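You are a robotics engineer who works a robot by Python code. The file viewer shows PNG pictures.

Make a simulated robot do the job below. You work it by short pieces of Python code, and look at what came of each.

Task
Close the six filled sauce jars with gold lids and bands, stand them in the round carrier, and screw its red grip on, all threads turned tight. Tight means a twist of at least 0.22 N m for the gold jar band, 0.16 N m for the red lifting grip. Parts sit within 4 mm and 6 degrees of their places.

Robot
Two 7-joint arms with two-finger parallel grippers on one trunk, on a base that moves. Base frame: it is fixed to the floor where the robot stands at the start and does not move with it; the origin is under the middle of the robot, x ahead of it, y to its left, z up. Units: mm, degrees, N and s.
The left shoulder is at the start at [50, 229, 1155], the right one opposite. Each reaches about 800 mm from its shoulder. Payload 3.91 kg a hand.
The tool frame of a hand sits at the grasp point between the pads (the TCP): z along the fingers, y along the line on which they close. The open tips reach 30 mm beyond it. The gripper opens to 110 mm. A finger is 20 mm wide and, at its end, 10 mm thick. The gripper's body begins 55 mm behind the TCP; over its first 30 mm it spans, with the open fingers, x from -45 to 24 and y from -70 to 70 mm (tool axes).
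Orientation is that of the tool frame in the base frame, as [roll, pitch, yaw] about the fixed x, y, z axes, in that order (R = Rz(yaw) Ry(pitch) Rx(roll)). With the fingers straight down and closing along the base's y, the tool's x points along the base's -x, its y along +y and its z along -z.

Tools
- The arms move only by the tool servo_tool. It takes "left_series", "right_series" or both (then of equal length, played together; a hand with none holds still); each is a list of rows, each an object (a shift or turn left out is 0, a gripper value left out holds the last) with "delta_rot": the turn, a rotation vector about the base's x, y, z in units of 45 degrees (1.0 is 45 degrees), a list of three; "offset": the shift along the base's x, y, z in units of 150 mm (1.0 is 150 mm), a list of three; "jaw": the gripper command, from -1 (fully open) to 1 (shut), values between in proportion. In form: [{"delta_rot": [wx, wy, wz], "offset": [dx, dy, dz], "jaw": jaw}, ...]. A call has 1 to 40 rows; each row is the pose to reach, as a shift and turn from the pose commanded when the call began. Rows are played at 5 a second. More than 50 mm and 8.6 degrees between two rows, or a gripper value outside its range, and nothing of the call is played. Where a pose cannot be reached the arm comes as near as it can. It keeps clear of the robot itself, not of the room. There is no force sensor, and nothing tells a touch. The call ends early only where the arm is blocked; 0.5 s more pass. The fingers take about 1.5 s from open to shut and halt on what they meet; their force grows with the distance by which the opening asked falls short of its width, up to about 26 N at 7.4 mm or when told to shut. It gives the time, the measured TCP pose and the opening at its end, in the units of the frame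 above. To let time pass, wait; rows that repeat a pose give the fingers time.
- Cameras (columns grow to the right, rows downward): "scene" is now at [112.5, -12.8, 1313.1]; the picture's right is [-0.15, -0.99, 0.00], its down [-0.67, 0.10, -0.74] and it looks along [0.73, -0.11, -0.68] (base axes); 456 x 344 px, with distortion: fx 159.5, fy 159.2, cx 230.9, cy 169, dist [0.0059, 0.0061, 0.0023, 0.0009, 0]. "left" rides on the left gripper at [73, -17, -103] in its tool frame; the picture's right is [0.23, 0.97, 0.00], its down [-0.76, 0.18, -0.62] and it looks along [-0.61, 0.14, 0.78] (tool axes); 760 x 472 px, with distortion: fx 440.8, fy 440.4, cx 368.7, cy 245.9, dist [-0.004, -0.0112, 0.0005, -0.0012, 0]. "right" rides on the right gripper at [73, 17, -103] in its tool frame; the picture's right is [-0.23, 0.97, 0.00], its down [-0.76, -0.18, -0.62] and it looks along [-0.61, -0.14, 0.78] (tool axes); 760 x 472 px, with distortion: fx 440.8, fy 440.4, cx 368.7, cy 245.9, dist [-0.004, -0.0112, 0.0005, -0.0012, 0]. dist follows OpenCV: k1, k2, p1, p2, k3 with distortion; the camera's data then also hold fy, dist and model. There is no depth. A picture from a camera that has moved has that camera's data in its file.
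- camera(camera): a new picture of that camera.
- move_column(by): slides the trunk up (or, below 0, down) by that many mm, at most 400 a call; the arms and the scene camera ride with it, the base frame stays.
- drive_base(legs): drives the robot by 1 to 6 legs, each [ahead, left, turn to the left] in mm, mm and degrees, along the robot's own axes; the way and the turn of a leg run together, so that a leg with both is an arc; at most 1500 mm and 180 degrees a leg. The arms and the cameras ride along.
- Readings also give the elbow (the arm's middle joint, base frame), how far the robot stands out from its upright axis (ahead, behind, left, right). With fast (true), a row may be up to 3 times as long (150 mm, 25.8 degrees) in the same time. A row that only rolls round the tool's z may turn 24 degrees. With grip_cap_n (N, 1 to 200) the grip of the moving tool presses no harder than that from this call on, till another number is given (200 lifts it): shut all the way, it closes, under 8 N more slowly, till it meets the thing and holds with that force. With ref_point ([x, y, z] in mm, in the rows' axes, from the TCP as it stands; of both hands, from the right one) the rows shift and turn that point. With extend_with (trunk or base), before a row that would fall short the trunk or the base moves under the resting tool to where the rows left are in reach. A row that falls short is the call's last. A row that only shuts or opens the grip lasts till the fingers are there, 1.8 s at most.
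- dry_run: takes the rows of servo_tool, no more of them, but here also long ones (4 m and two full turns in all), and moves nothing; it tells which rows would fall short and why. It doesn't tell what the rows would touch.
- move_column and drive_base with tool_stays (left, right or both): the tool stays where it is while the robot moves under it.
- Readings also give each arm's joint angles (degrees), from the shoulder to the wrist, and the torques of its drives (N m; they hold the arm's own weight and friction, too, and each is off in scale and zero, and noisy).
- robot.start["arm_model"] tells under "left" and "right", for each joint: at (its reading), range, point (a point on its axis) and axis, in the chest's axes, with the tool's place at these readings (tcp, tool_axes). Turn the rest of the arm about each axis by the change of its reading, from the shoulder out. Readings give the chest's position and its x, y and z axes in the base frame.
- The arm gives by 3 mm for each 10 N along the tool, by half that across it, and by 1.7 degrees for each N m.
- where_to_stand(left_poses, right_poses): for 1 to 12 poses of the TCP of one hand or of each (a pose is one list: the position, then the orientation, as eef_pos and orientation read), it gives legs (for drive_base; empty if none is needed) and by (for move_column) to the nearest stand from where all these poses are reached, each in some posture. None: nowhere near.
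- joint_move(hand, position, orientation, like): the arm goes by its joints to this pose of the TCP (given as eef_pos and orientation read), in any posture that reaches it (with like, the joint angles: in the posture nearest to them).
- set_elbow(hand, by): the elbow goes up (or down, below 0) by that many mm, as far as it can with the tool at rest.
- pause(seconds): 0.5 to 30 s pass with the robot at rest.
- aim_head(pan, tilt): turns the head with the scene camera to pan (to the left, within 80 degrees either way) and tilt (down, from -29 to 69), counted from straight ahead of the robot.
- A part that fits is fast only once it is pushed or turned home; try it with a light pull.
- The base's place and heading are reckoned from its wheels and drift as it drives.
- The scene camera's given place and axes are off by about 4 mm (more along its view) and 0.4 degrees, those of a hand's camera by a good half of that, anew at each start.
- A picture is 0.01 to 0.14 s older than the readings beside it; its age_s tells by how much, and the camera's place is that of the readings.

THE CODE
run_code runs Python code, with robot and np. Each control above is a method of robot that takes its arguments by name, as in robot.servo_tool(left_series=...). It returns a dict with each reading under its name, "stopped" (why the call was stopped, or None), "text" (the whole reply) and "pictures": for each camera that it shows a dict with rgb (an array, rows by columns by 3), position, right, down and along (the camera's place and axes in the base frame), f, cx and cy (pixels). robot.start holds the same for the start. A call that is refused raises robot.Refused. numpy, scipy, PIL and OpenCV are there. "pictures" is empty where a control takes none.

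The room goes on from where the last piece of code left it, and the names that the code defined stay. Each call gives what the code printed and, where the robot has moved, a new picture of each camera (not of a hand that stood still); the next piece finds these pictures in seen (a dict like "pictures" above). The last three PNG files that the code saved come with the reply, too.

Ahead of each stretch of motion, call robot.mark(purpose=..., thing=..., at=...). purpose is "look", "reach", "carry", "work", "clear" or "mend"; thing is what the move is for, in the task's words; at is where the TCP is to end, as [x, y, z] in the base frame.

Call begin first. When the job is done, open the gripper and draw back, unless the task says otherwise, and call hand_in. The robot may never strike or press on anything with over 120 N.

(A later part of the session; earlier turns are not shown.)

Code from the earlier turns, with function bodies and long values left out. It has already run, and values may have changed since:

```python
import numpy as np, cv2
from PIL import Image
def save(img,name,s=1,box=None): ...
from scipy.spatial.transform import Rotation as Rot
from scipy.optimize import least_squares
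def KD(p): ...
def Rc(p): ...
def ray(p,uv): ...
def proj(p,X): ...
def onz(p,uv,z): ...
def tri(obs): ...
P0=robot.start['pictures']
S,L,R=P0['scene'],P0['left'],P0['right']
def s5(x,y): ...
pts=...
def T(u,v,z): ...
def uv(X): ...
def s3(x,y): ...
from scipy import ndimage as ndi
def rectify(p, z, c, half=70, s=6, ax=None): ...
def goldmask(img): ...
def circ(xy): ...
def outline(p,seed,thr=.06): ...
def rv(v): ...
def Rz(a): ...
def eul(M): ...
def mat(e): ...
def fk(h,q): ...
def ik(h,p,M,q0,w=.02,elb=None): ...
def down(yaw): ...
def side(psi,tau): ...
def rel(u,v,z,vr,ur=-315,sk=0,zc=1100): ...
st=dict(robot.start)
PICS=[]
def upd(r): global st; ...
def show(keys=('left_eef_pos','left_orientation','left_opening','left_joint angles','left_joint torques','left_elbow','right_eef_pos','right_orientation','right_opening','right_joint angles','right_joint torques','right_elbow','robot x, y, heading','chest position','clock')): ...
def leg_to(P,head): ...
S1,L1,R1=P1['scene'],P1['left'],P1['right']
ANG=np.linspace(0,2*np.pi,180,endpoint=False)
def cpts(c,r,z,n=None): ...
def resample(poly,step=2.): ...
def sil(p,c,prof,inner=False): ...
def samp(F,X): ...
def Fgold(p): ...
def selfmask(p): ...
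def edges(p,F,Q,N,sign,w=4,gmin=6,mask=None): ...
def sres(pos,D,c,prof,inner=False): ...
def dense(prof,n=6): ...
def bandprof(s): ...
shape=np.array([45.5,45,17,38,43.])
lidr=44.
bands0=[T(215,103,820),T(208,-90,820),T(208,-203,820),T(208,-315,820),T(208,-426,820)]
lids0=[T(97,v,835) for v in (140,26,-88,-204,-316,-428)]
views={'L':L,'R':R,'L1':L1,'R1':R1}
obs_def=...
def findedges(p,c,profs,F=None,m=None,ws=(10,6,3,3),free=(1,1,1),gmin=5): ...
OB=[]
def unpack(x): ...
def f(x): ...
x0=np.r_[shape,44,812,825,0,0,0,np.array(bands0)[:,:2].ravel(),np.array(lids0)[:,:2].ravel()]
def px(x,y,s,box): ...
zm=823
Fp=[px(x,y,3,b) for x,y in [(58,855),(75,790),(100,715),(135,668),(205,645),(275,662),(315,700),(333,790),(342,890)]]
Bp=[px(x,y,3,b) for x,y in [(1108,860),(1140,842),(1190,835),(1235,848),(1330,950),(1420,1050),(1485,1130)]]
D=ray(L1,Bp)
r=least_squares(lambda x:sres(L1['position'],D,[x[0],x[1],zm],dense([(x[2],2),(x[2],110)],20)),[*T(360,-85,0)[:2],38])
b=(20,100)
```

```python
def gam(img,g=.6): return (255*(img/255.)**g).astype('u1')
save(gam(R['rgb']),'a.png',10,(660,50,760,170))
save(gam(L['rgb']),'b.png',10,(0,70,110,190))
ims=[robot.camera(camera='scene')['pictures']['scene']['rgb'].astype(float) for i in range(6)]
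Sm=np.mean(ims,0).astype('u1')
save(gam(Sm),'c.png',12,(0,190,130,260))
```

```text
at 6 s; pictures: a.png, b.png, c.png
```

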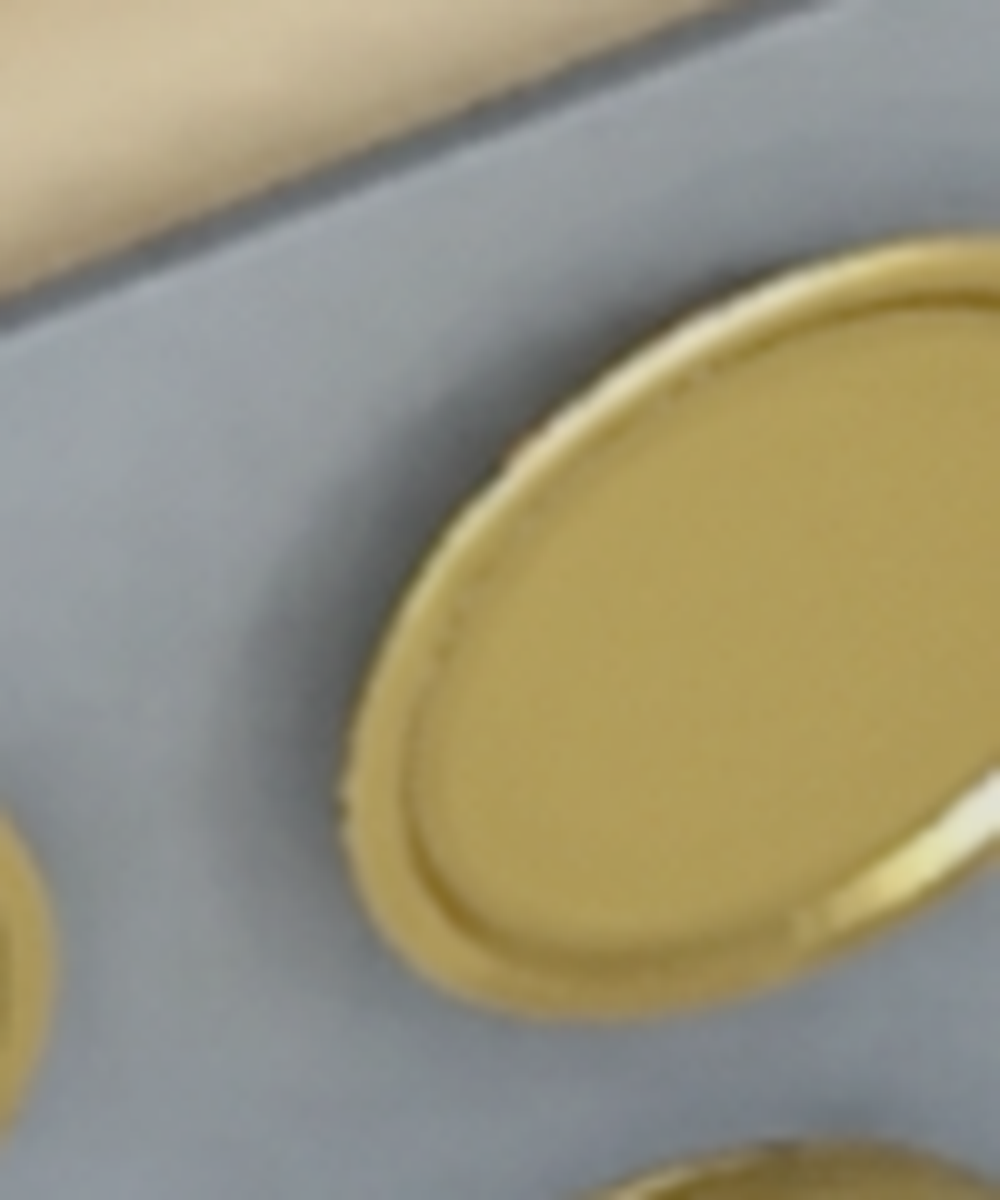

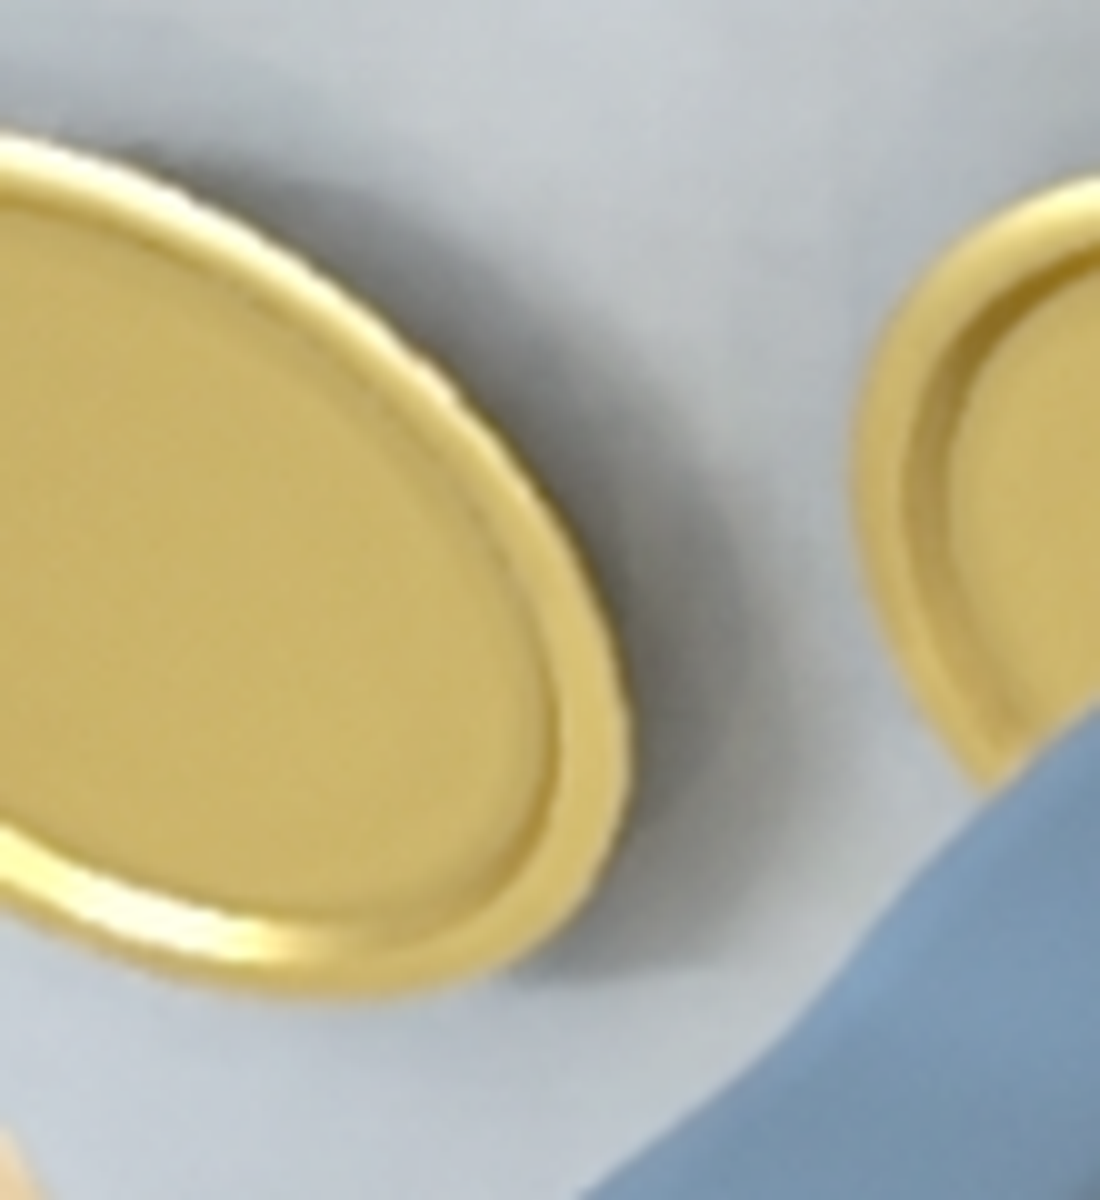

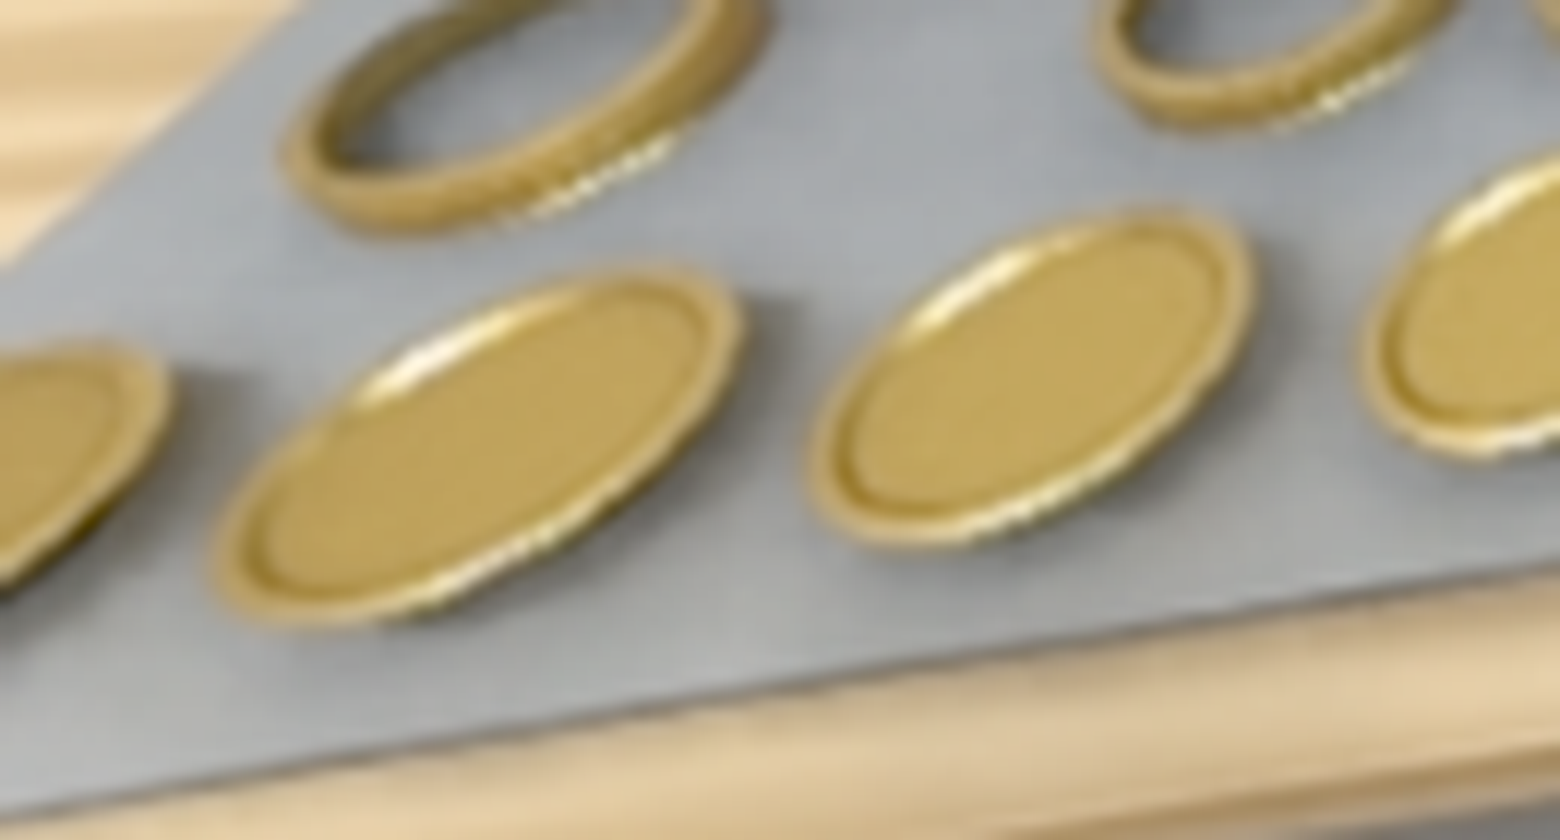

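```python
HD=13.4
def chest():
    return np.array(st['chest position']),np.array(st['chest axes']).T
def toch(p,M): c,A=chest(); return A.T@(np.array(p)-c),A.T@M
def ikw(h,p,M,q0,**k): a,B=toch(p,M); return ik(h,a,B,np.array(q0,float),**k)
def fkw(h,q): c,A=chest(); p,M,pts=fk(h,q); return c+A@p,A@M,c+pts@A.T
def jpath(h,q1,n=8):
    q0=np.array(st[h+'_joint angles'])
    for s in np.linspace(0,1,n):
        p,M,pts=fkw(h,q0+(q1-q0)*s); print('  tcp',uv(p).round(),'wrist',uv(pts[5]).round(),'elb',uv(pts[3]).round())
pl,Ml=T(190,-210,1020),side(HD-10,12)
ql,e=ikw('left',pl,Ml,[90,30,-130,110,0,-60,-55],w=.002,elb=-10); print(ql,e); jpath('left',ql)
pr,Mr=T(86,-430,970),down(180+HD)
qr,e=ikw('right',pr,Mr,[97,15,-108,99,-86,73,-98],w=.002,elb=50); print(qr,e); jpath('right',qr)
```

```text
[ 85.34  72.37 -92.23 133.32   6.66 -51.31 -94.68] 0.00018409725396958826
  tcp [ 153. -441. 1052.] wrist [ 153. -441. 1242.] elb [  27. -174. 1184.]
  tcp [ 139. -470. 1040.] wrist [ 155. -393. 1213.] elb [  22. -128. 1165.]
  tcp [ 130. -487. 1056.] wrist [ 150. -347. 1183.] elb [   9.  -84. 1146.]
  tcp [ 137. -481. 1085.] wrist [ 135. -304. 1153.] elb [ -11.  -42. 1127.]
  tcp [ 162. -447. 1108.] wrist [ 113. -264. 1124.] elb [ -39.   -5. 1111.]
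  tcp [ 193. -385. 1107.] wrist [  83. -230. 1098.] elb [ -72.   27. 1097.]
  tcp [ 208. -302. 1076.] wrist [  48. -201. 1076.] elb [-111.   54. 1087.]
  tcp [ 190. -210. 1020.] wrist [   7. -178. 1060.] elb [-154.   75. 1082.]
[ 99.28  13.49 -88.14  96.99 -80.55  92.86 -96.18] 4.02556447029972e-05
  tcp [  54. -749. 1113.] wrist [  54. -748. 1303.] elb [-196. -913. 1274.]
  tcp [  43. -829. 1090.] wrist [  28. -865. 1276.] elb [-248. -960. 1207.]
  tcp [  47. -848. 1036.] wrist [  26. -925. 1209.] elb [-256. -981. 1121.]
  tcp [  74. -802.  984.] wrist [  63. -911. 1140.] elb [-215. -975. 1045.]
  tcp [ 107. -706.  961.] wrist [ 119. -827. 1107.] elb [-139. -941. 1003.]
  tcp [ 118. -591.  965.] wrist [ 153. -697. 1119.] elb [ -55. -884. 1011.]
  tcp [ 104. -491.  973.] wrist [ 140. -553. 1149.] elb [   9. -810. 1063.]
  tcp [  86. -430.  970.] wrist [  86. -430. 1160.] elb [  34. -726. 1142.]
at 6 s; pictures: none, as the robot has not moved
```

```python
b=(140,0)
Cb=onz(R1,px(703,715,4,b),824); zs=np.arange(880,1100); e=[np.linalg.norm(proj(R1,[Cb[0],Cb[1],z])-px(625,1145,4,b)) for z in zs]; print(uv(Cb),zs[np.argmin(e)],min(e))
pr,Mr=T(70,-450,1060),down(180+HD)
qr,e=ikw('right',pr,Mr,[110,15,-108,99,-86,73,-98],w=.002,elb=110); print(qr,e); jpath('right',qr,12)
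```

```text
[ 187.18 -835.26  824.  ] 981 0.7394933216966684
[110.97  16.47 -85.16  96.98 -68.54  97.86 -97.2 ] 4.884007109867481e-05
  tcp [  54. -749. 1113.] wrist [  54. -748. 1303.] elb [-196. -913. 1274.]
  tcp [  44. -802. 1111.] wrist [  32. -826. 1300.] elb [-236. -945. 1237.]
  tcp [  37. -835. 1094.] wrist [  16. -886. 1276.] elb [-259. -968. 1188.]
  tcp [  39. -843. 1068.] wrist [  15. -921. 1239.] elb [-261. -980. 1134.]
  tcp [  53. -825. 1043.] wrist [  31. -928. 1201.] elb [-241. -982. 1084.]
  tcp [  74. -785. 1026.] wrist [  62. -906. 1173.] elb [-203. -973. 1046.]
  tcp [  94. -728. 1023.] wrist [  98. -857. 1162.] elb [-152. -953. 1026.]
  tcp [ 106. -661. 1030.] wrist [ 128. -787. 1171.] elb [ -98. -924. 1027.]
  tcp [ 107. -593. 1043.] wrist [ 142. -703. 1194.] elb [ -47. -887. 1050.]
  tcp [  97. -531. 1055.] wrist [ 134. -613. 1222.] elb [  -8. -843. 1090.]
  tcp [  82. -482. 1060.] wrist [ 108. -526. 1243.] elb [  13. -794. 1144.]
  tcp [  70. -450. 1060.] wrist [  70. -450. 1250.] elb [  14. -741. 1202.]
at 6 s; pictures: none, as the robot has not moved
```

```python
def fl(a): return [float(x) for x in a]
def snap(cam,n=1):
    ps=[robot.camera(camera=cam)['pictures'][cam] for i in range(n)]
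    p=dict(ps[-1])
    if n>1: p['rgb']=np.mean([q['rgb'].astype(float) for q in ps],0).round().astype('u1')
    if cam!='scene': p['tcp']=np.array(st[cam+'_eef_pos']); p['M']=mat(st[cam+'_orientation'])
    p['cam']=cam; p['base']=tuple(st['robot x, y, heading']); PICS.append(p); return p
robot.mark(purpose='reach',thing='first sauce jar',at=fl(pl))
r=upd(robot.joint_move(hand='left',position=fl(pl),orientation=fl(eul(Ml)),like=fl(ql)))
pr=T(70,-450,1070)
robot.mark(purpose='reach',thing='first gold lid',at=fl(T(86,-430,865)))
r=upd(robot.joint_move(hand='right',position=fl(pr),orientation=fl(eul(Mr)),like=fl(qr))); show()
L2=snap('left',4);R2=snap('right',4)
```

```text
Traceback (most recent call last):
  File "code18", line 13, in <module>
    r=upd(robot.joint_move(hand='right',position=fl(pr),orientation=fl(eul(Mr)),like=fl(qr))); show()
          ~~~~~~~~~~~~~~~~^^^^^^^^^^^^^^^^^^^^^^^^^^^^^^^^^^^^^^^^^^^^^^^^^^^^^^^^^^^^^^^^^^
Refused: it found no way there; nothing moved
at 9 s; pictures: scene, left
```

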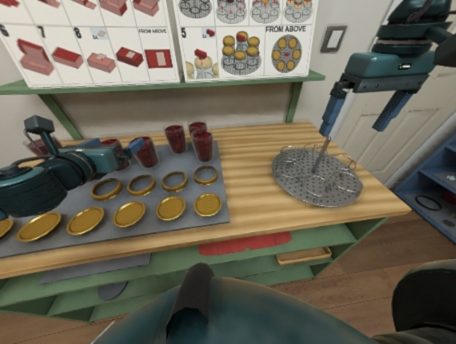

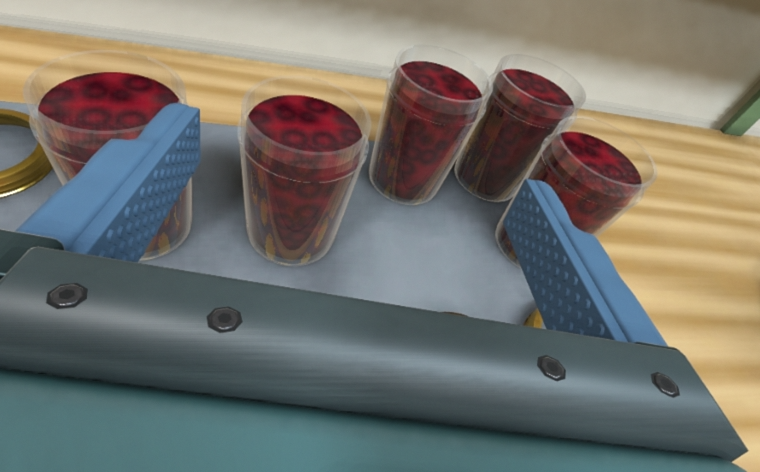

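```python
show(); L2=snap('left',4)
from scipy.spatial.transform import Slerp
def pose(h): return np.array(st[h+'_eef_pos'],float),mat(st[h+'_orientation'])
def jaw_of(w): return float(np.clip(1-2*w/110,-1,1))
def plan(h,wps,v=40,wdeg=8,start=None,ease=True,smooth=0):
    # wps: list of (pos, M or None, opening or None[, step mm]); gives absolute samples
    p0,M0=pose(h) if start is None else start; P=[p0];Ms=[M0];J=[None];c=[0.]
    for w in wps:
        p=np.array(w[0],float); M=Ms[-1] if w[1] is None else w[1]; vv=w[3] if len(w)>3 else v
        n=max(np.linalg.norm(p-P[-1])/vv,np.degrees(Rot.from_matrix(M@Ms[-1].T).magnitude())/wdeg,1e-3)
        P.append(p);Ms.append(M);J.append(w[2] if len(w)>2 else None);c.append(c[-1]+n)
    c=np.array(c); P=np.array(P); sl=Slerp(c,Rot.from_matrix(Ms))
    ramp=[.45,.8] if ease and c[-1]>3 else []
    n=int(np.ceil(c[-1]-2*sum(ramp))); wts=np.array(ramp+[1.]*max(n,1)+ramp[::-1]); s=np.cumsum(wts)/wts.sum()*c[-1]; s[-1]=c[-1]
    out=[]
    for t in s:
        hw=min(smooth,t,c[-1]-t); tt=np.clip(t+np.linspace(-hw,hw,9),0,c[-1])
        p=np.array([np.interp(tt,c,P[:,k]).mean() for k in range(3)]); k=min(np.searchsorted(c,t-1e-9),len(c)-1)
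        js=[j for j in J[:k+1] if j is not None]
        out.append((p,sl(t).as_matrix(),js[-1] if js else None))
    return out
def rows_of(h,sm,start=None):
    p0,M0=pose(h) if start is None else start; rows=[]
    for p,M,j in sm:
        r={'offset':fl((p-p0)/150),'delta_rot':fl(Rot.from_matrix(M@M0.T).as_rotvec()/(np.pi/4))}
        if j is not None: r['jaw']=jaw_of(j)
        rows.append(r)
    return rows
def both(left,right):
    n=max(len(left or []),len(right or [])); kw={}
    for h,s in (('left',left),('right',right)):
        if s: kw[h+'_series']=rows_of(h,list(s)+[s[-1]]*(n-len(s)))
    return kw
def dry(left=None,right=None):
    r=robot.dry_run(**both(left,right)); print(r['text'][:900]); return r
def run(left=None,right=None,**k):
    r=upd(robot.servo_tool(**both(left,right),**k))
    for h,s in (('left',left),('right',right)):
        if s:
            p,M=pose(h); print(h,'at',uv(p).round(1),'err',(p-s[-1][0]).round(1),np.degrees(Rot.from_matrix(M@s[-1][1].T).as_rotvec()).round(1),'open',st[h+'_opening'],'q',st[h+'_joint angles'],'tq',st[h+'_joint torques'],'elb',uv(st[h+'_elbow']).round())
    return r
sm=plan('right',[(T(70,-450,1000),Mr,None),(T(86,-430,870),Mr,None)]); dry(right=sm)
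save(L2['rgb'],'a.png',3.5,(230,30,670,290))
```

```text
left_eef_pos [677.9, -54.2, 1019.6]
left_orientation [180.0, -77.9, 3.6]
left_opening 110.1
left_joint angles [85.4, 72.2, -91.6, 133.4, 7.6, -51.7, -95.2]
left_joint torques [8.47, 1.24, 7.18, 2.33, -0.63, -0.12, -0.04]
left_elbow [275.8, 143.2, 1079.7]
right_eef_pos [670.1, -608.9, 1113.3]
right_orientation [179.9, 0.0, -166.7]
right_opening 109.9
right_joint angles [-16.9, 126.9, 38.0, 107.4, -51.6, 93.4, -143.5]
right_joint torques [8.11, 7.13, 4.37, -3.37, -0.01, 0.02, 0.01]
right_elbow [466.4, -826.3, 1274.0]
robot x, y, heading [238.6, -398.3, 13.3]
chest position [237.3, -399.0, 1089.4]
clock 9.5
right hand would fall short: row 7, 8, 9, 10, 11, 12, 13 (row 7: joint 1, 2 at its end (1 is at the shoulder); short by 18.0 mm and 0.0 degrees; another posture of the arm reaches the last pose; with extend_with the robot looks for a place from which the rows are in reach)
at 9 s; pictures: scene, a.png
```

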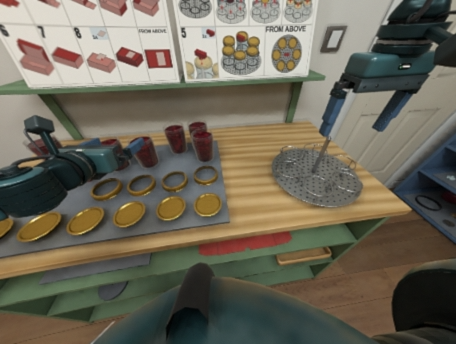

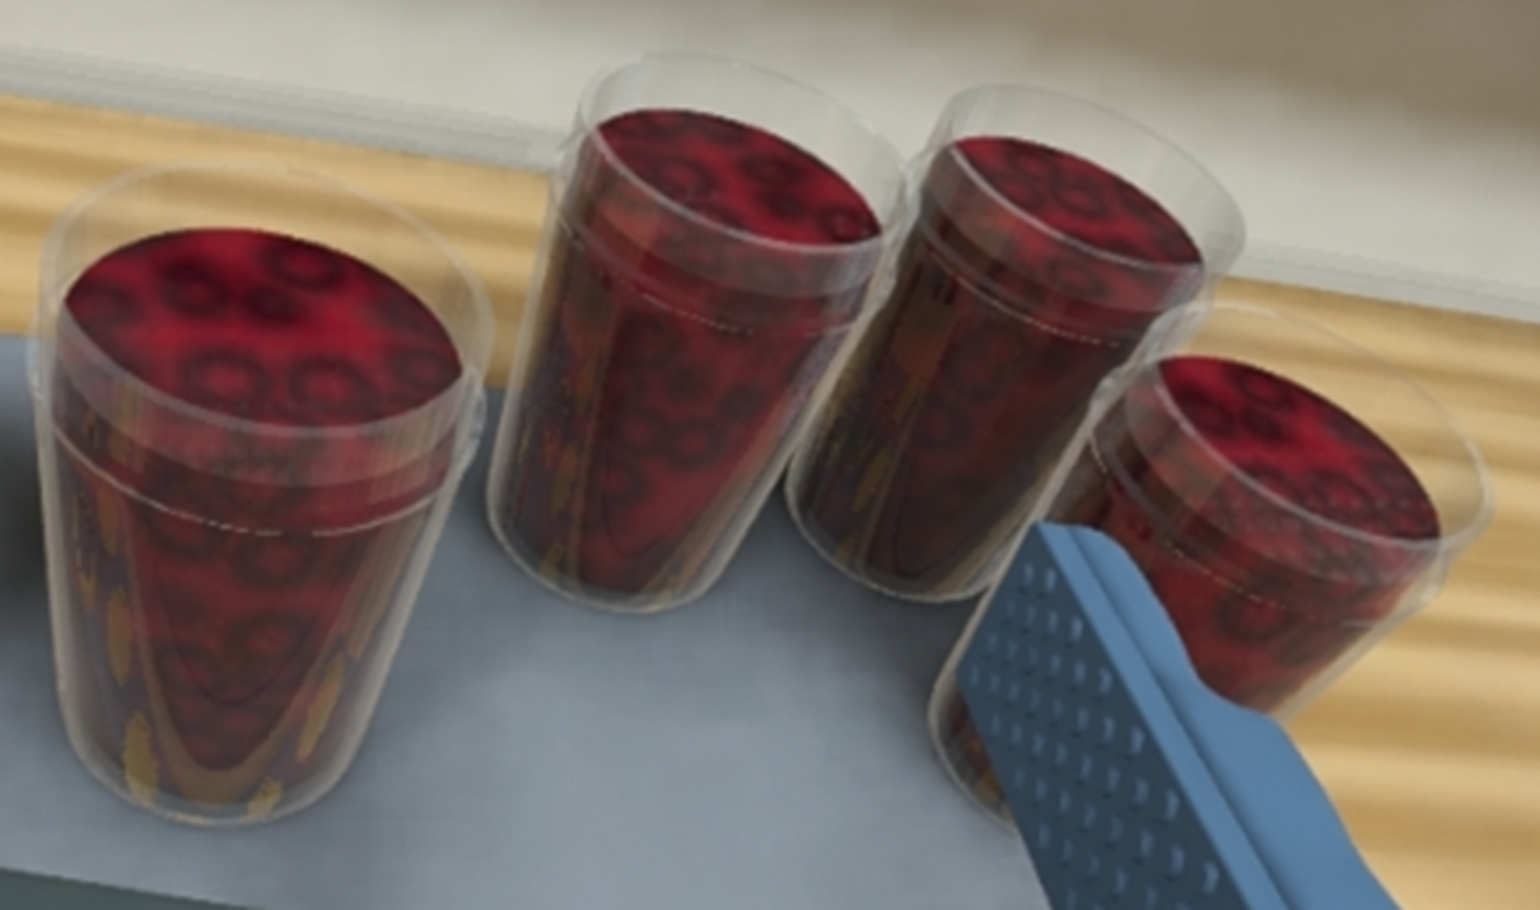

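```python
done=False
for u_,v_,z_,el in [(80,-440,1020,90),(60,-470,1020,90),(30,-520,1030,90),(20,-600,1050,90)]:
    pr=T(u_,v_,z_); qr,e=ikw('right',pr,Mr,[110,15,-108,99,-86,73,-98],w=.002,elb=el); print(uv(pr),qr,e)
    try:
        r=upd(robot.joint_move(hand='right',position=fl(pr),orientation=fl(eul(Mr)),like=fl(qr))); done=True; break
    except robot.Refused as ex: print(ex)
show()
if done: R2=snap('right',4)
```

```text
[  80. -440. 1020.] [107.03  15.04 -87.59  96.71 -72.83  94.71 -97.33] 4.3928803684629504e-05
it found no way there; nothing moved
[  60. -470. 1020.] [107.47  21.13 -86.98 104.88 -71.81  94.65 -95.14] 4.026574637448208e-05
it found no way there; nothing moved
[  30. -520. 1030.] [108.65  31.1  -84.54 115.58 -68.96  96.39 -93.63] 4.770162178192961e-05
it found no way there; nothing moved
[  20. -600. 1050.] [ 112.8    46.54  -84.53  121.56  -64.79  100.01 -102.04] 5.468253842083849e-05
left_eef_pos [677.2, -55.9, 1019.8]
left_orientation [-179.7, -77.9, 3.1]
left_opening 110.1
left_joint angles [84.5, 72.2, -90.5, 133.5, 7.8, -51.8, -95.8]
left_joint torques [7.21, 2.17, 7.24, 2.03, -0.75, -0.01, 0.0]
left_elbow [277.8, 139.9, 1077.3]
right_eef_pos [602.3, -474.7, 1050.8]
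right_orientation [179.9, -0.4, -166.7]
right_opening 109.9
right_joint angles [111.6, 46.6, -83.1, 121.4, -64.9, 100.9, -101.8]
right_joint torques [10.29, -0.56, 4.77, -1.98, 0.07, -0.07, 0.01]
right_elbow [593.1, -766.5, 1174.8]
robot x, y, heading [238.6, -398.4, 13.3]
chest position [237.4, -399.1, 1089.2]
clock 14.3
at 14 s; pictures: scene, right
```

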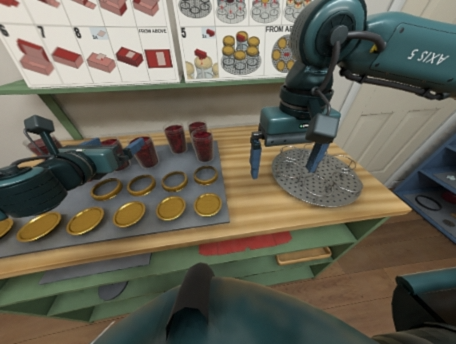

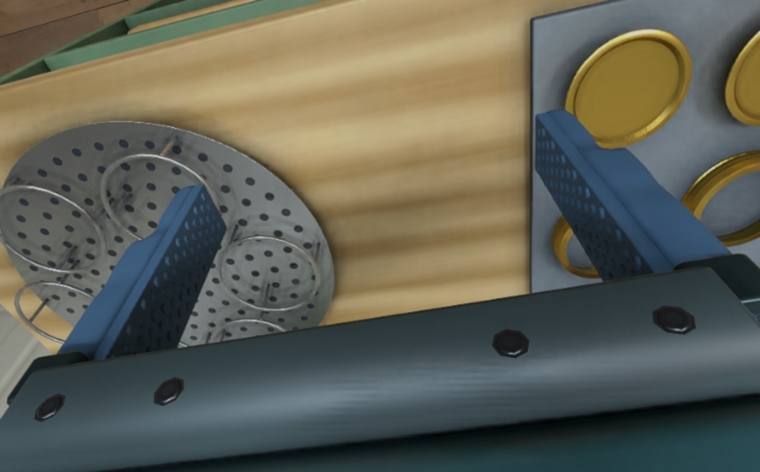

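```python
def toolcam(p):
    q=dict(p); M=p['M']; q['position']=M.T@(p['position']-p['tcp'])
    for k in ('right','down','along'): q[k]=M.T@p[k]
    return q
tR,tL=toolcam(R2),toolcam(L2)
for t in (tR,tL): print(t['position'],t['right'],t['down'],t['along'])
def overlay(p,lines,name,s=3,box=None,g=1):
    box=box or (0,0,p['rgb'].shape[1],p['rgb'].shape[0]); img=gam(p['rgb'],g)[box[1]:box[3],box[0]:box[2]]
    img=cv2.resize(img,None,fx=s,fy=s,interpolation=cv2.INTER_CUBIC)
    for q,col in lines: cv2.polylines(img,[np.int32(((q-np.array(box[:2])+.5)*s-.5)*16)],True,col,1,cv2.LINE_AA,4)
    if name: Image.fromarray(img).save(name)
    return img
def pads(t,w=55): return [(proj(t,[[-10,y,30],[10,y,30],[10,y,-40],[-10,y,-40]]),(255,255,0)) for y in (-w,w)]
Image.fromarray(np.hstack([overlay(tR,pads(tR),None,7,(130,170,240,310),.7),overlay(tR,pads(tR),None,7,(520,100,630,240),.7)])).save('a.png')
Image.fromarray(np.hstack([overlay(tL,pads(tL),None,7,(110,90,220,230),.7),overlay(tL,pads(tL),None,7,(490,165,600,305),.7)])).save('b.png')
```

```text
[  72.96   16.64 -101.86] [-0.23  0.97 -0.  ] [-0.76 -0.18 -0.62] [-0.61 -0.14  0.78]
[  73.64  -17.92 -103.48] [0.23 0.97 0.  ] [-0.76  0.18 -0.62] [-0.61  0.14  0.78]
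at 14 s; pictures: a.png, b.png
```

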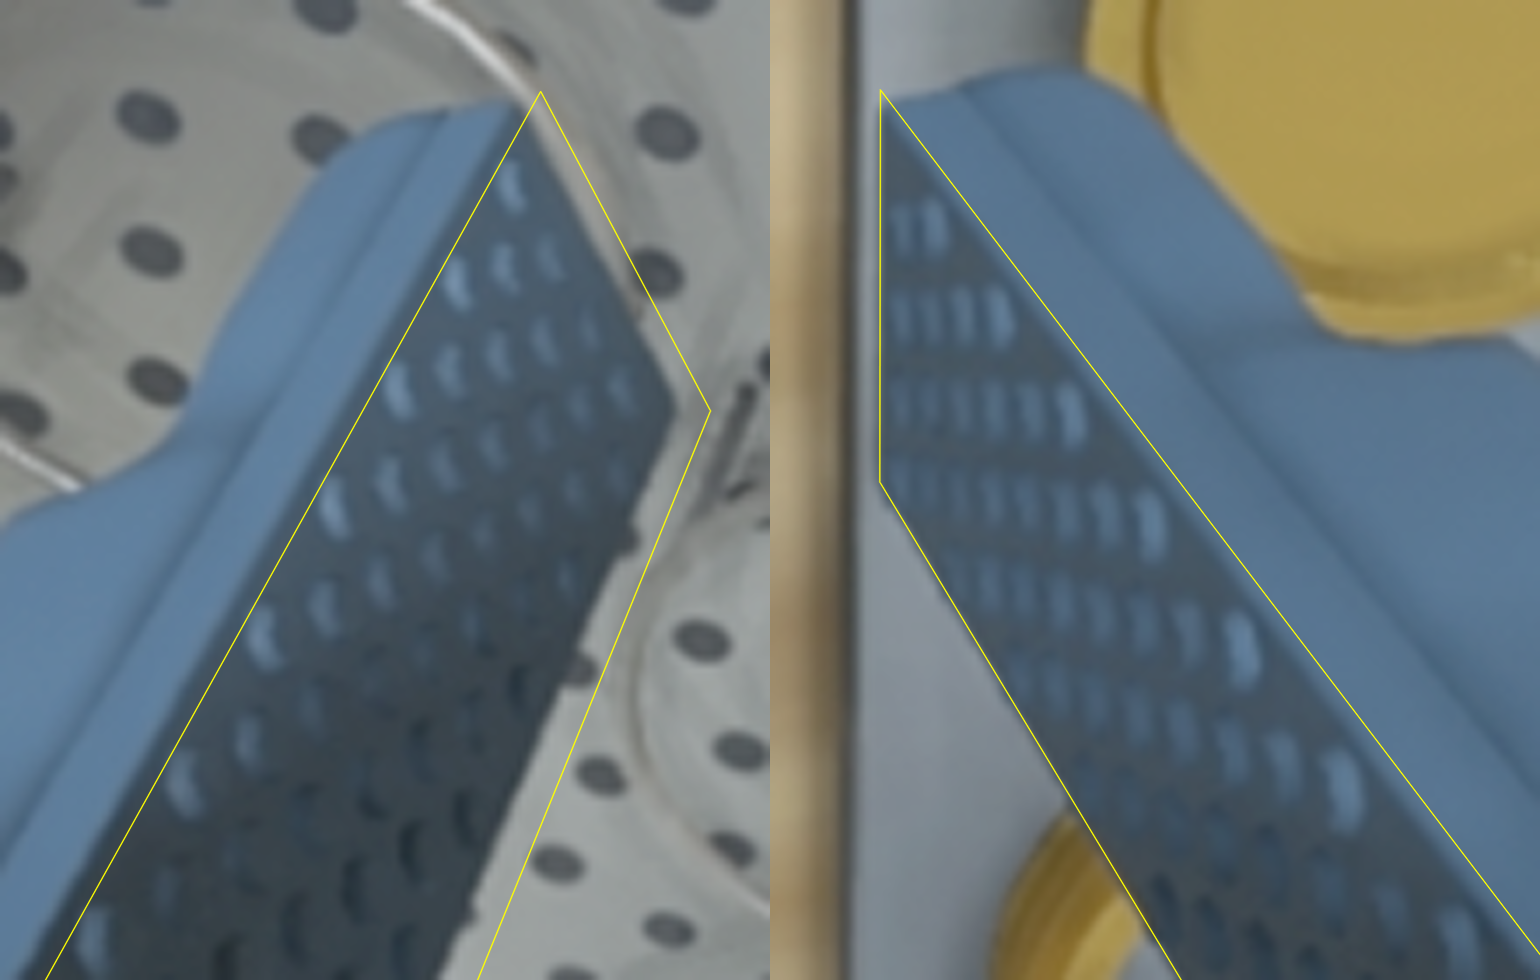

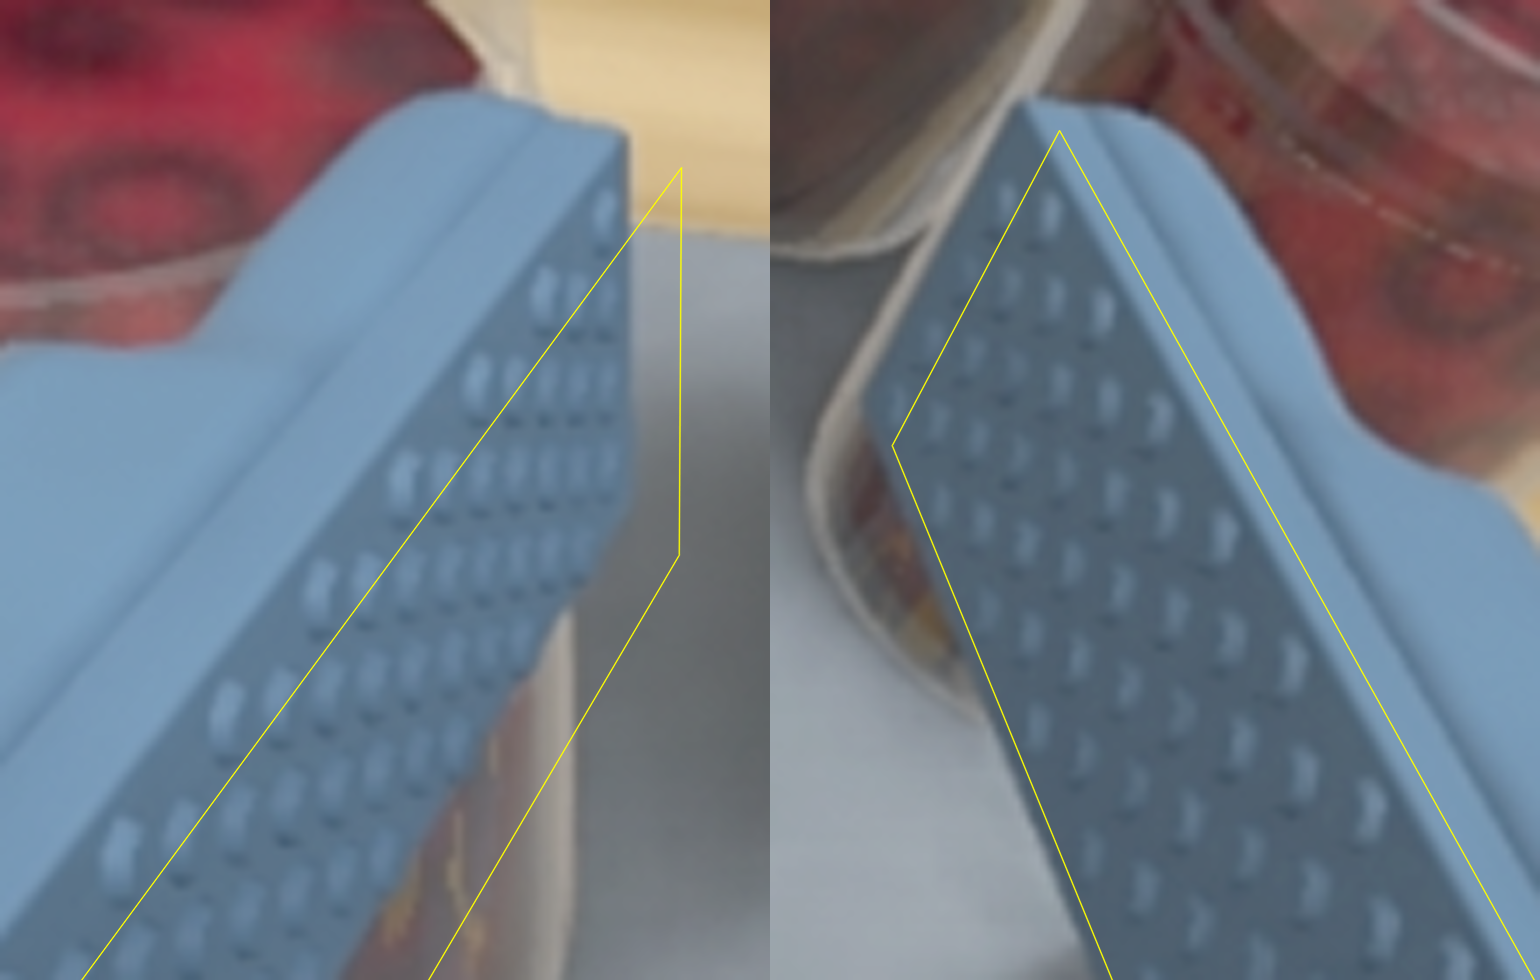

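```python
def withpose(p,rd,h): q=dict(p); q['tcp']=np.array(rd[h+'_eef_pos']); q['M']=mat(rd[h+'_orientation']); return q
for h in ('left','right'):
    t=toolcam(withpose(P0[h],robot.start,h)); print(h,t['position'],np.round(Rc(t),4).tolist())
for p in PICS: t=toolcam(p); print(p['cam'],t['position'],np.round(Rc(t),4).tolist())
def nominal(h):
    s=1 if h=='right' else -1
    al=np.array([-.606,-.142*s,.7826]); al/=np.linalg.norm(al); ri=np.array([-.142*s,.606,0]); ri/=np.linalg.norm(ri)
    return np.array([73,17*s,-103.]),np.array([ri,np.cross(al,ri),al])
def mk(p,pos,A): q=dict(p); q['position']=pos; q['right'],q['down'],q['along']=A; return q
def tcam(p,h,x):
    pos,A=nominal(h); return mk(p,pos+x[:3],A@rv(np.radians(x[3:6])).T)
def rgbedges(p,Q,N,w):
    t=np.arange(-w,w+.01,.25); X=Q[:,None]+N[:,None]*t[None,:,None]; f=p['rgb'].astype(float)
    g=np.sqrt(sum(ndi.gaussian_filter1d(samp(f[...,k],X),3,axis=1,order=1,mode='nearest')**2 for k in range(3)))*4
    k=g.argmax(1); ok=(k>0)&(k<len(t)-1)&(g.max(1)>6); return (Q+N*t[k][:,None])[ok]
def padlines(w):
    return [l for y in (-w,w) for l in ([[10,y,27],[10,y,-30]],[[-10,y,27],[-10,y,-10]],[[-8,y,30],[8,y,30]])]
def padfit(h,pics,x,ws=(5,3,2,2)):
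    for w in ws:
        O=[]
        for p,op in pics:
            t=tcam(p,h,x)
            for a,b_ in padlines(op/2):
                Q=proj(t,np.linspace(a,b_,30)); d=Q[-1]-Q[0]; N=np.tile([d[1],-d[0]]/np.linalg.norm(d),(30,1)); E=rgbedges(p,Q,N,w)
                if len(E): O.append((p,np.array(a,float),np.array(b_,float),E))
        def f(x):
            out=[]
            for p,a,b_,E in O:
                t=tcam(p,h,x); n=np.cross(a-t['position'],b_-t['position']); n/=np.linalg.norm(n); out.append(ray(t,E)@n*440/.5/np.sqrt(len(pics)*5))
            return np.r_[np.concatenate(out),x[:3]/2.3,x[3:]/.23]
        r=least_squares(f,x,loss='soft_l1',f_scale=1.); x=r.x
    print(h,x,'res',[round(float(np.median(o)),2) for o in np.split(r.fun[:-6]*.5*np.sqrt(len(pics)*5),np.cumsum([len(o[3]) for o in O])[:-1])],'sd',np.sqrt(np.diag(np.linalg.inv(r.jac.T@r.jac))))
    return x
CAL={'right':padfit('right',[(R,110),(R1,110),(R2,110)],np.array([0,.8,0,0,0,0.])),'left':padfit('left',[(L,110),(L1,110),(L2,110)],np.array([-1.5,1.5,0,0,0,0.]))}
tR=tcam(R2,'right',CAL['right']); tL=tcam(L2,'left',CAL['left'])
Image.fromarray(np.hstack([overlay(tR,pads(tR),None,7,(130,170,240,310),.7),overlay(tR,pads(tR),None,7,(520,100,630,240),.7)])).save('a.png')
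Image.fromarray(np.hstack([overlay(tL,pads(tL),None,7,(110,90,220,230),.7),overlay(tL,pads(tL),None,7,(490,165,600,305),.7)])).save('b.png')
```

```text
left [  72.4  -16.8 -103.6] [[0.2272, 0.9738, 0.0002], [-0.7622, 0.178, -0.6224], [-0.6061, 0.1413, 0.7827]]
right [  72.86   16.75 -103.8 ] [[-0.2267, 0.974, -0.0005], [-0.7622, -0.1777, -0.6225], [-0.6064, -0.1408, 0.7826]]
left [  73.64  -17.92 -103.48] [[0.2276, 0.9738, 0.0002], [-0.7609, 0.1779, -0.624], [-0.6077, 0.1419, 0.7814]]
right [  72.96   16.64 -101.86] [[-0.2269, 0.9739, -0.0009], [-0.7603, -0.1777, -0.6248], [-0.6087, -0.1411, 0.7808]]
right [ 0.17  0.23  3.23  0.09 -0.69 -0.24] res [-0.21, 0.89, 0.0, 0.46, -0.41, -0.03, -0.88, 0.89, -0.0, 0.51, -0.62, -0.03, -0.85, 0.89, 0.0, 0.59, -0.51, 0.19] sd [0.36 0.45 0.3  0.11 0.2  0.15]
left [ 0.17  1.35 -0.88 -0.13 -0.53  0.08] res [0.2, 0.52, -0.01, 0.66, -0.66, -0.0, -0.41, 0.63, -0.01, 0.87, -0.66, -0.0, -0.6, 0.42, -0.01, 0.45, -0.66, -0.0] sd [0.37 0.43 0.29 0.1  0.2  0.14]
at 14 s; pictures: a.png, b.png
```

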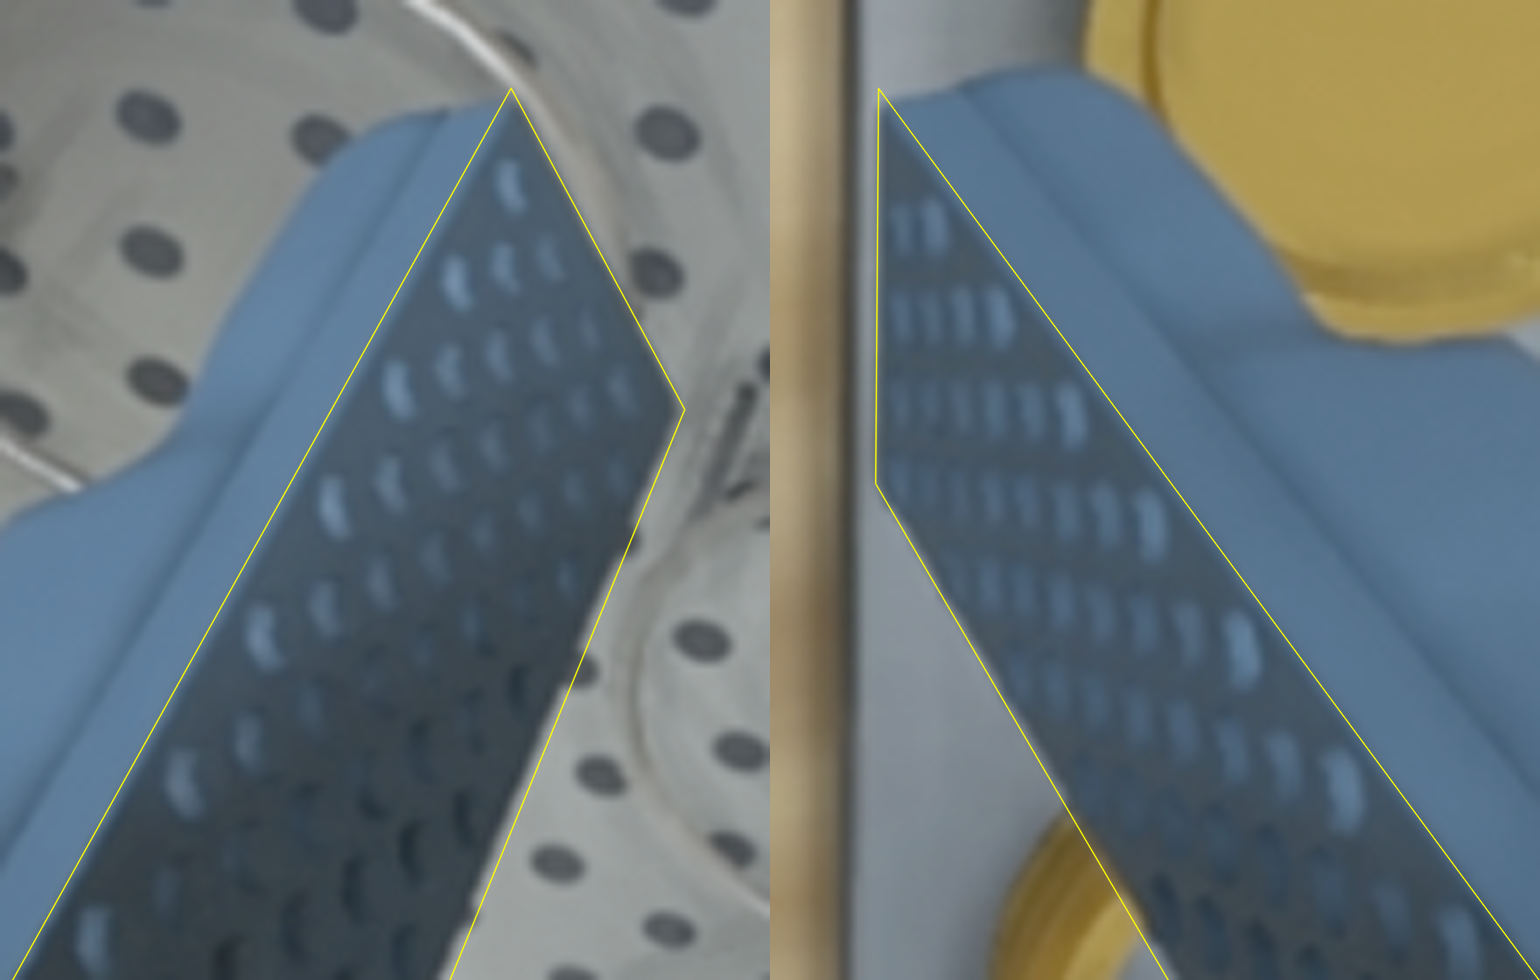

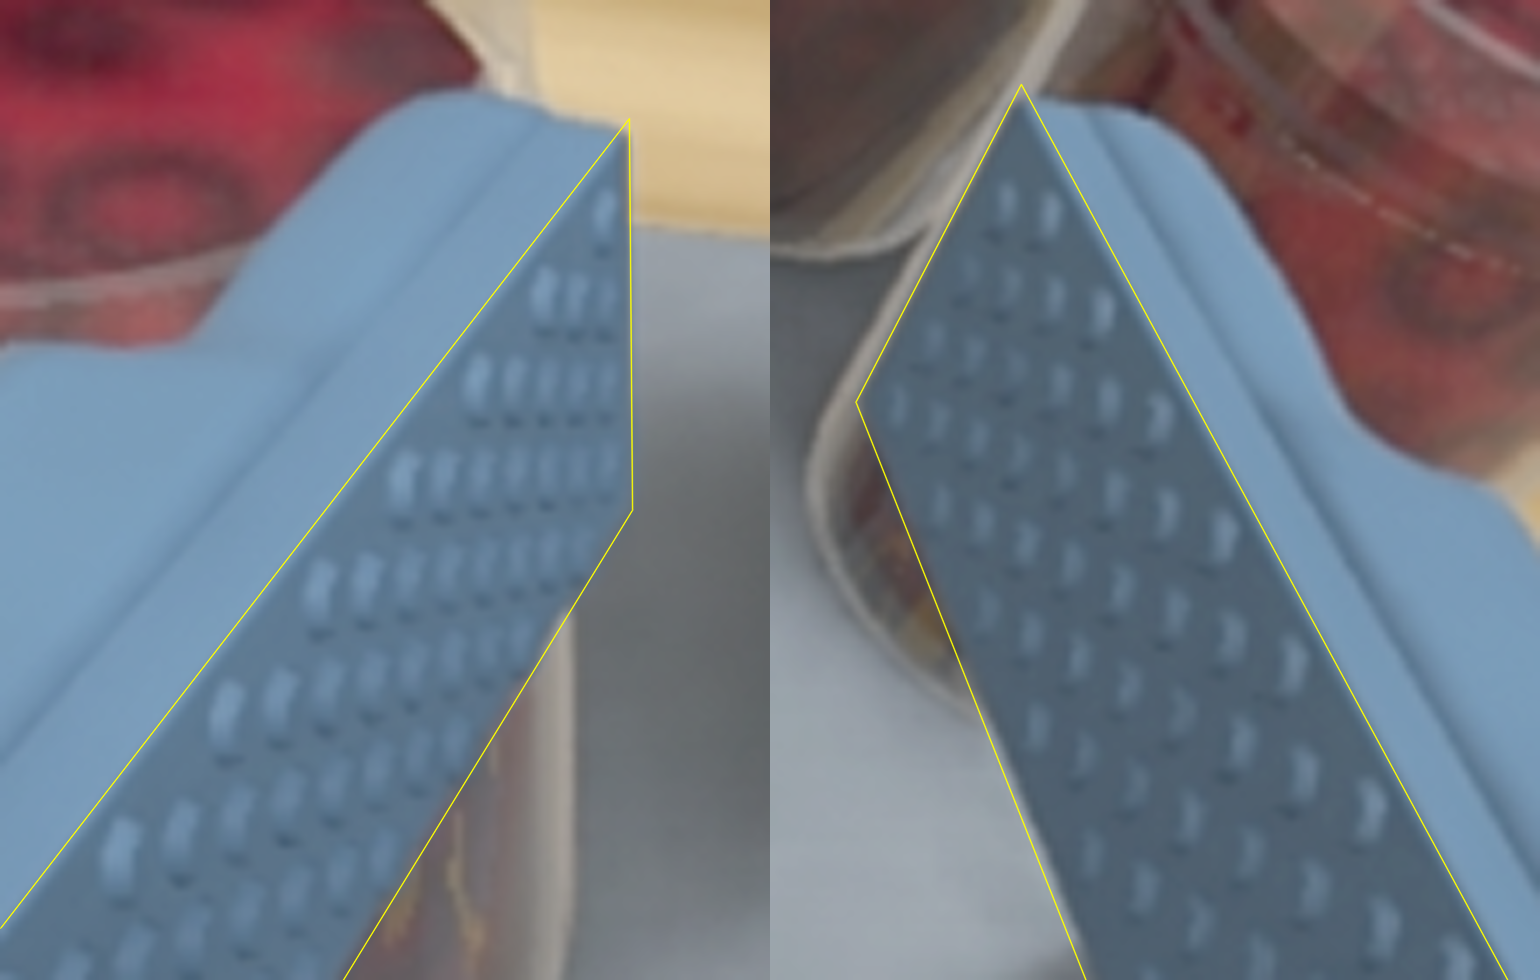

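```python
def padlines2(w,hw,zt): return [l for y in (-w,w) for l in ([[hw,y,27],[hw,y,-30]],[[-hw,y,27],[-hw,y,-10]],[[-8,y,zt],[8,y,zt]])]
PO={}
def padobs(h,pics,x,g=(9.8,30,0)):
    O=[]
    for p,op in pics:
        t=tcam(p,h,x)
        for i,(a,b_) in enumerate(padlines2(op/2+g[2],g[0],g[1])):
            Q=proj(t,np.linspace(a,b_,30)); d=Q[-1]-Q[0]; N=np.tile([d[1],-d[0]]/np.linalg.norm(d),(30,1)); E=rgbedges(p,Q,N,2.5)
            if len(E): O.append((p,op,i,E))
    return O
PO['right']=padobs('right',[(R,110),(R1,110),(R2,110)],CAL['right']); PO['left']=padobs('left',[(L,110),(L1,110),(L2,110)],CAL['left'])
def padres(h,x,g):
    out=[]
    for p,op,i,E in PO[h]:
        t=tcam(p,h,x); a,b_=np.array(padlines2(op/2+g[2],g[0],g[1])[i],float); n=np.cross(a-t['position'],b_-t['position']); n/=np.linalg.norm(n); out.append(ray(t,E)@n*440/.4/4)
    return np.concatenate(out)
pri=np.array([2.3]*3+[.23]*3)
def f(x): return np.r_[padres('right',x[:6],x[12:]),padres('left',x[6:12],x[12:]),x[:6]/pri,x[6:12]/pri,(x[12:]-[9.8,30,0])/[.5,.7,.3]]
r=least_squares(f,np.r_[CAL['right'],CAL['left'],9.8,30,0],loss='soft_l1'); print(r.x,np.sqrt(np.diag(np.linalg.inv(r.jac.T@r.jac))),np.median(np.abs(r.fun)))
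CAL={'right':r.x[:6],'left':r.x[6:12]}; PG=r.x[12:]
def tool_from_cam(p,h):
    pos,A=nominal(h); M=Rc(p).T@A; return p['position']-M@pos,M
def cal(p,h=None,x=None):
    h=h or p['cam']; x=CAL[h] if x is None else x; t,M=tool_from_cam(p,h); c=tcam(p,h,x)
    q=mk(p,t+M@c['position'],Rc(c)@M.T); q['tcp_c']=t; q['M_c']=M; return q
for p in (L2,R2): q=cal(p); print(q['tcp_c'],p['tcp'],eul(q['M_c']),eul(p['M']))
print(pl,pr)
LIDP=[(41.7,0)]
for nm,p in (('R',cal(R,'right')),('R2',cal(R2))):
    c,Ds,res=findedges(p,T(86,-428,847),[(LIDP,0)]); print(nm,uv(c),len(res),np.median(np.abs(res)))
```

```text
[-0.59  0.12  2.49  0.06 -0.25 -0.28 -0.62  1.25 -1.57 -0.15 -0.11  0.05  9.62 29.96  0.06] [0.47 0.4  0.95 0.09 0.15 0.13 0.47 0.38 0.96 0.09 0.14 0.12 0.06 0.68 0.29] 0.07824890286283868
[ 677.31  -53.3  1020.15] [ 677.9  -54.2 1019.6] [-179.86  -77.79    3.44] [180.  -77.9   3.6]
[ 602.72 -474.85 1049.89] [ 602.3 -474.7 1050.8] [ 179.89   -0.22 -166.63] [ 179.9   -0.4 -166.7]
[ 677.08  -54.57 1020.  ] [ 602.09 -473.35 1050.  ]
R [  88.94 -425.7   847.78] 98 0.18172680994920754
R2 [  91.35 -434.06  848.26] 151 0.08008567671237188
at 14 s; pictures: none, as the robot has not moved
```

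```python
cL2=cal(L2); b=(230,30)
rimC=[px(x,y,3.5,b) for x,y in [(42,255),(80,198),(160,165),(250,162),(350,185),(440,240),(492,320),(470,385),(410,424),(320,438),(220,420),(130,375),(70,320)]]
botC=[px(x,y,3.5,b) for x,y in [(62,710),(85,770),(150,812),(220,828),(290,812),(345,775),(375,715),(420,590),(48,560)]]
beadC=[px(x,y,3.5,b) for x,y in [(60,435),(120,485),(200,520),(290,533),(370,525),(440,485)]]
sauC=[px(x,y,3.5,b) for x,y in [(66,298),(100,260),(160,234),(230,228),(310,243),(390,285),(440,330),(462,370)]]
pos=cL2['position']
def f(x):
    c=[x[0],x[1],0]
    return np.r_[sres(pos,ray(cL2,rimC),c,[(x[2],x[3])]),sres(pos,ray(cL2,botC),c,dense([(x[4],825),(x[5],925)],20)),sres(pos,ray(cL2,beadC),c,[(x[6],x[7])]),sres(pos,ray(cL2,sauC),c,[(x[8],x[9])])]
r=least_squares(f,[*T(348,-200,0)[:2],41,944,36,41,42,925,38,930]); print(uv([*r.x[:2],0]),r.x[2:],r.fun.round(1))
save(gam(L2['rgb'],.8),'a.png',8,(230,70,380,210))
```

```text
[ 348.16 -207.55    0.  ] [ 40.09 944.16  36.02  42.91  41.52 922.55  37.69 930.08] [ 0.6  0.2  0.1 -0.1 -0.1 -0.7  0.5  0.6  1.   0.9 -0.3 -1.6 -1.3 -0.3  0.6 -0.1  0.3 -0.7 -0.1  0.5  0.1 -0.2  0.4 -0.1 -0.  -0.1  0.2 -0.4  0.1  0.3  0.7
  0.8  0.  -1.6 -0.7  0.4]
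at 14 s; pictures: a.png
```

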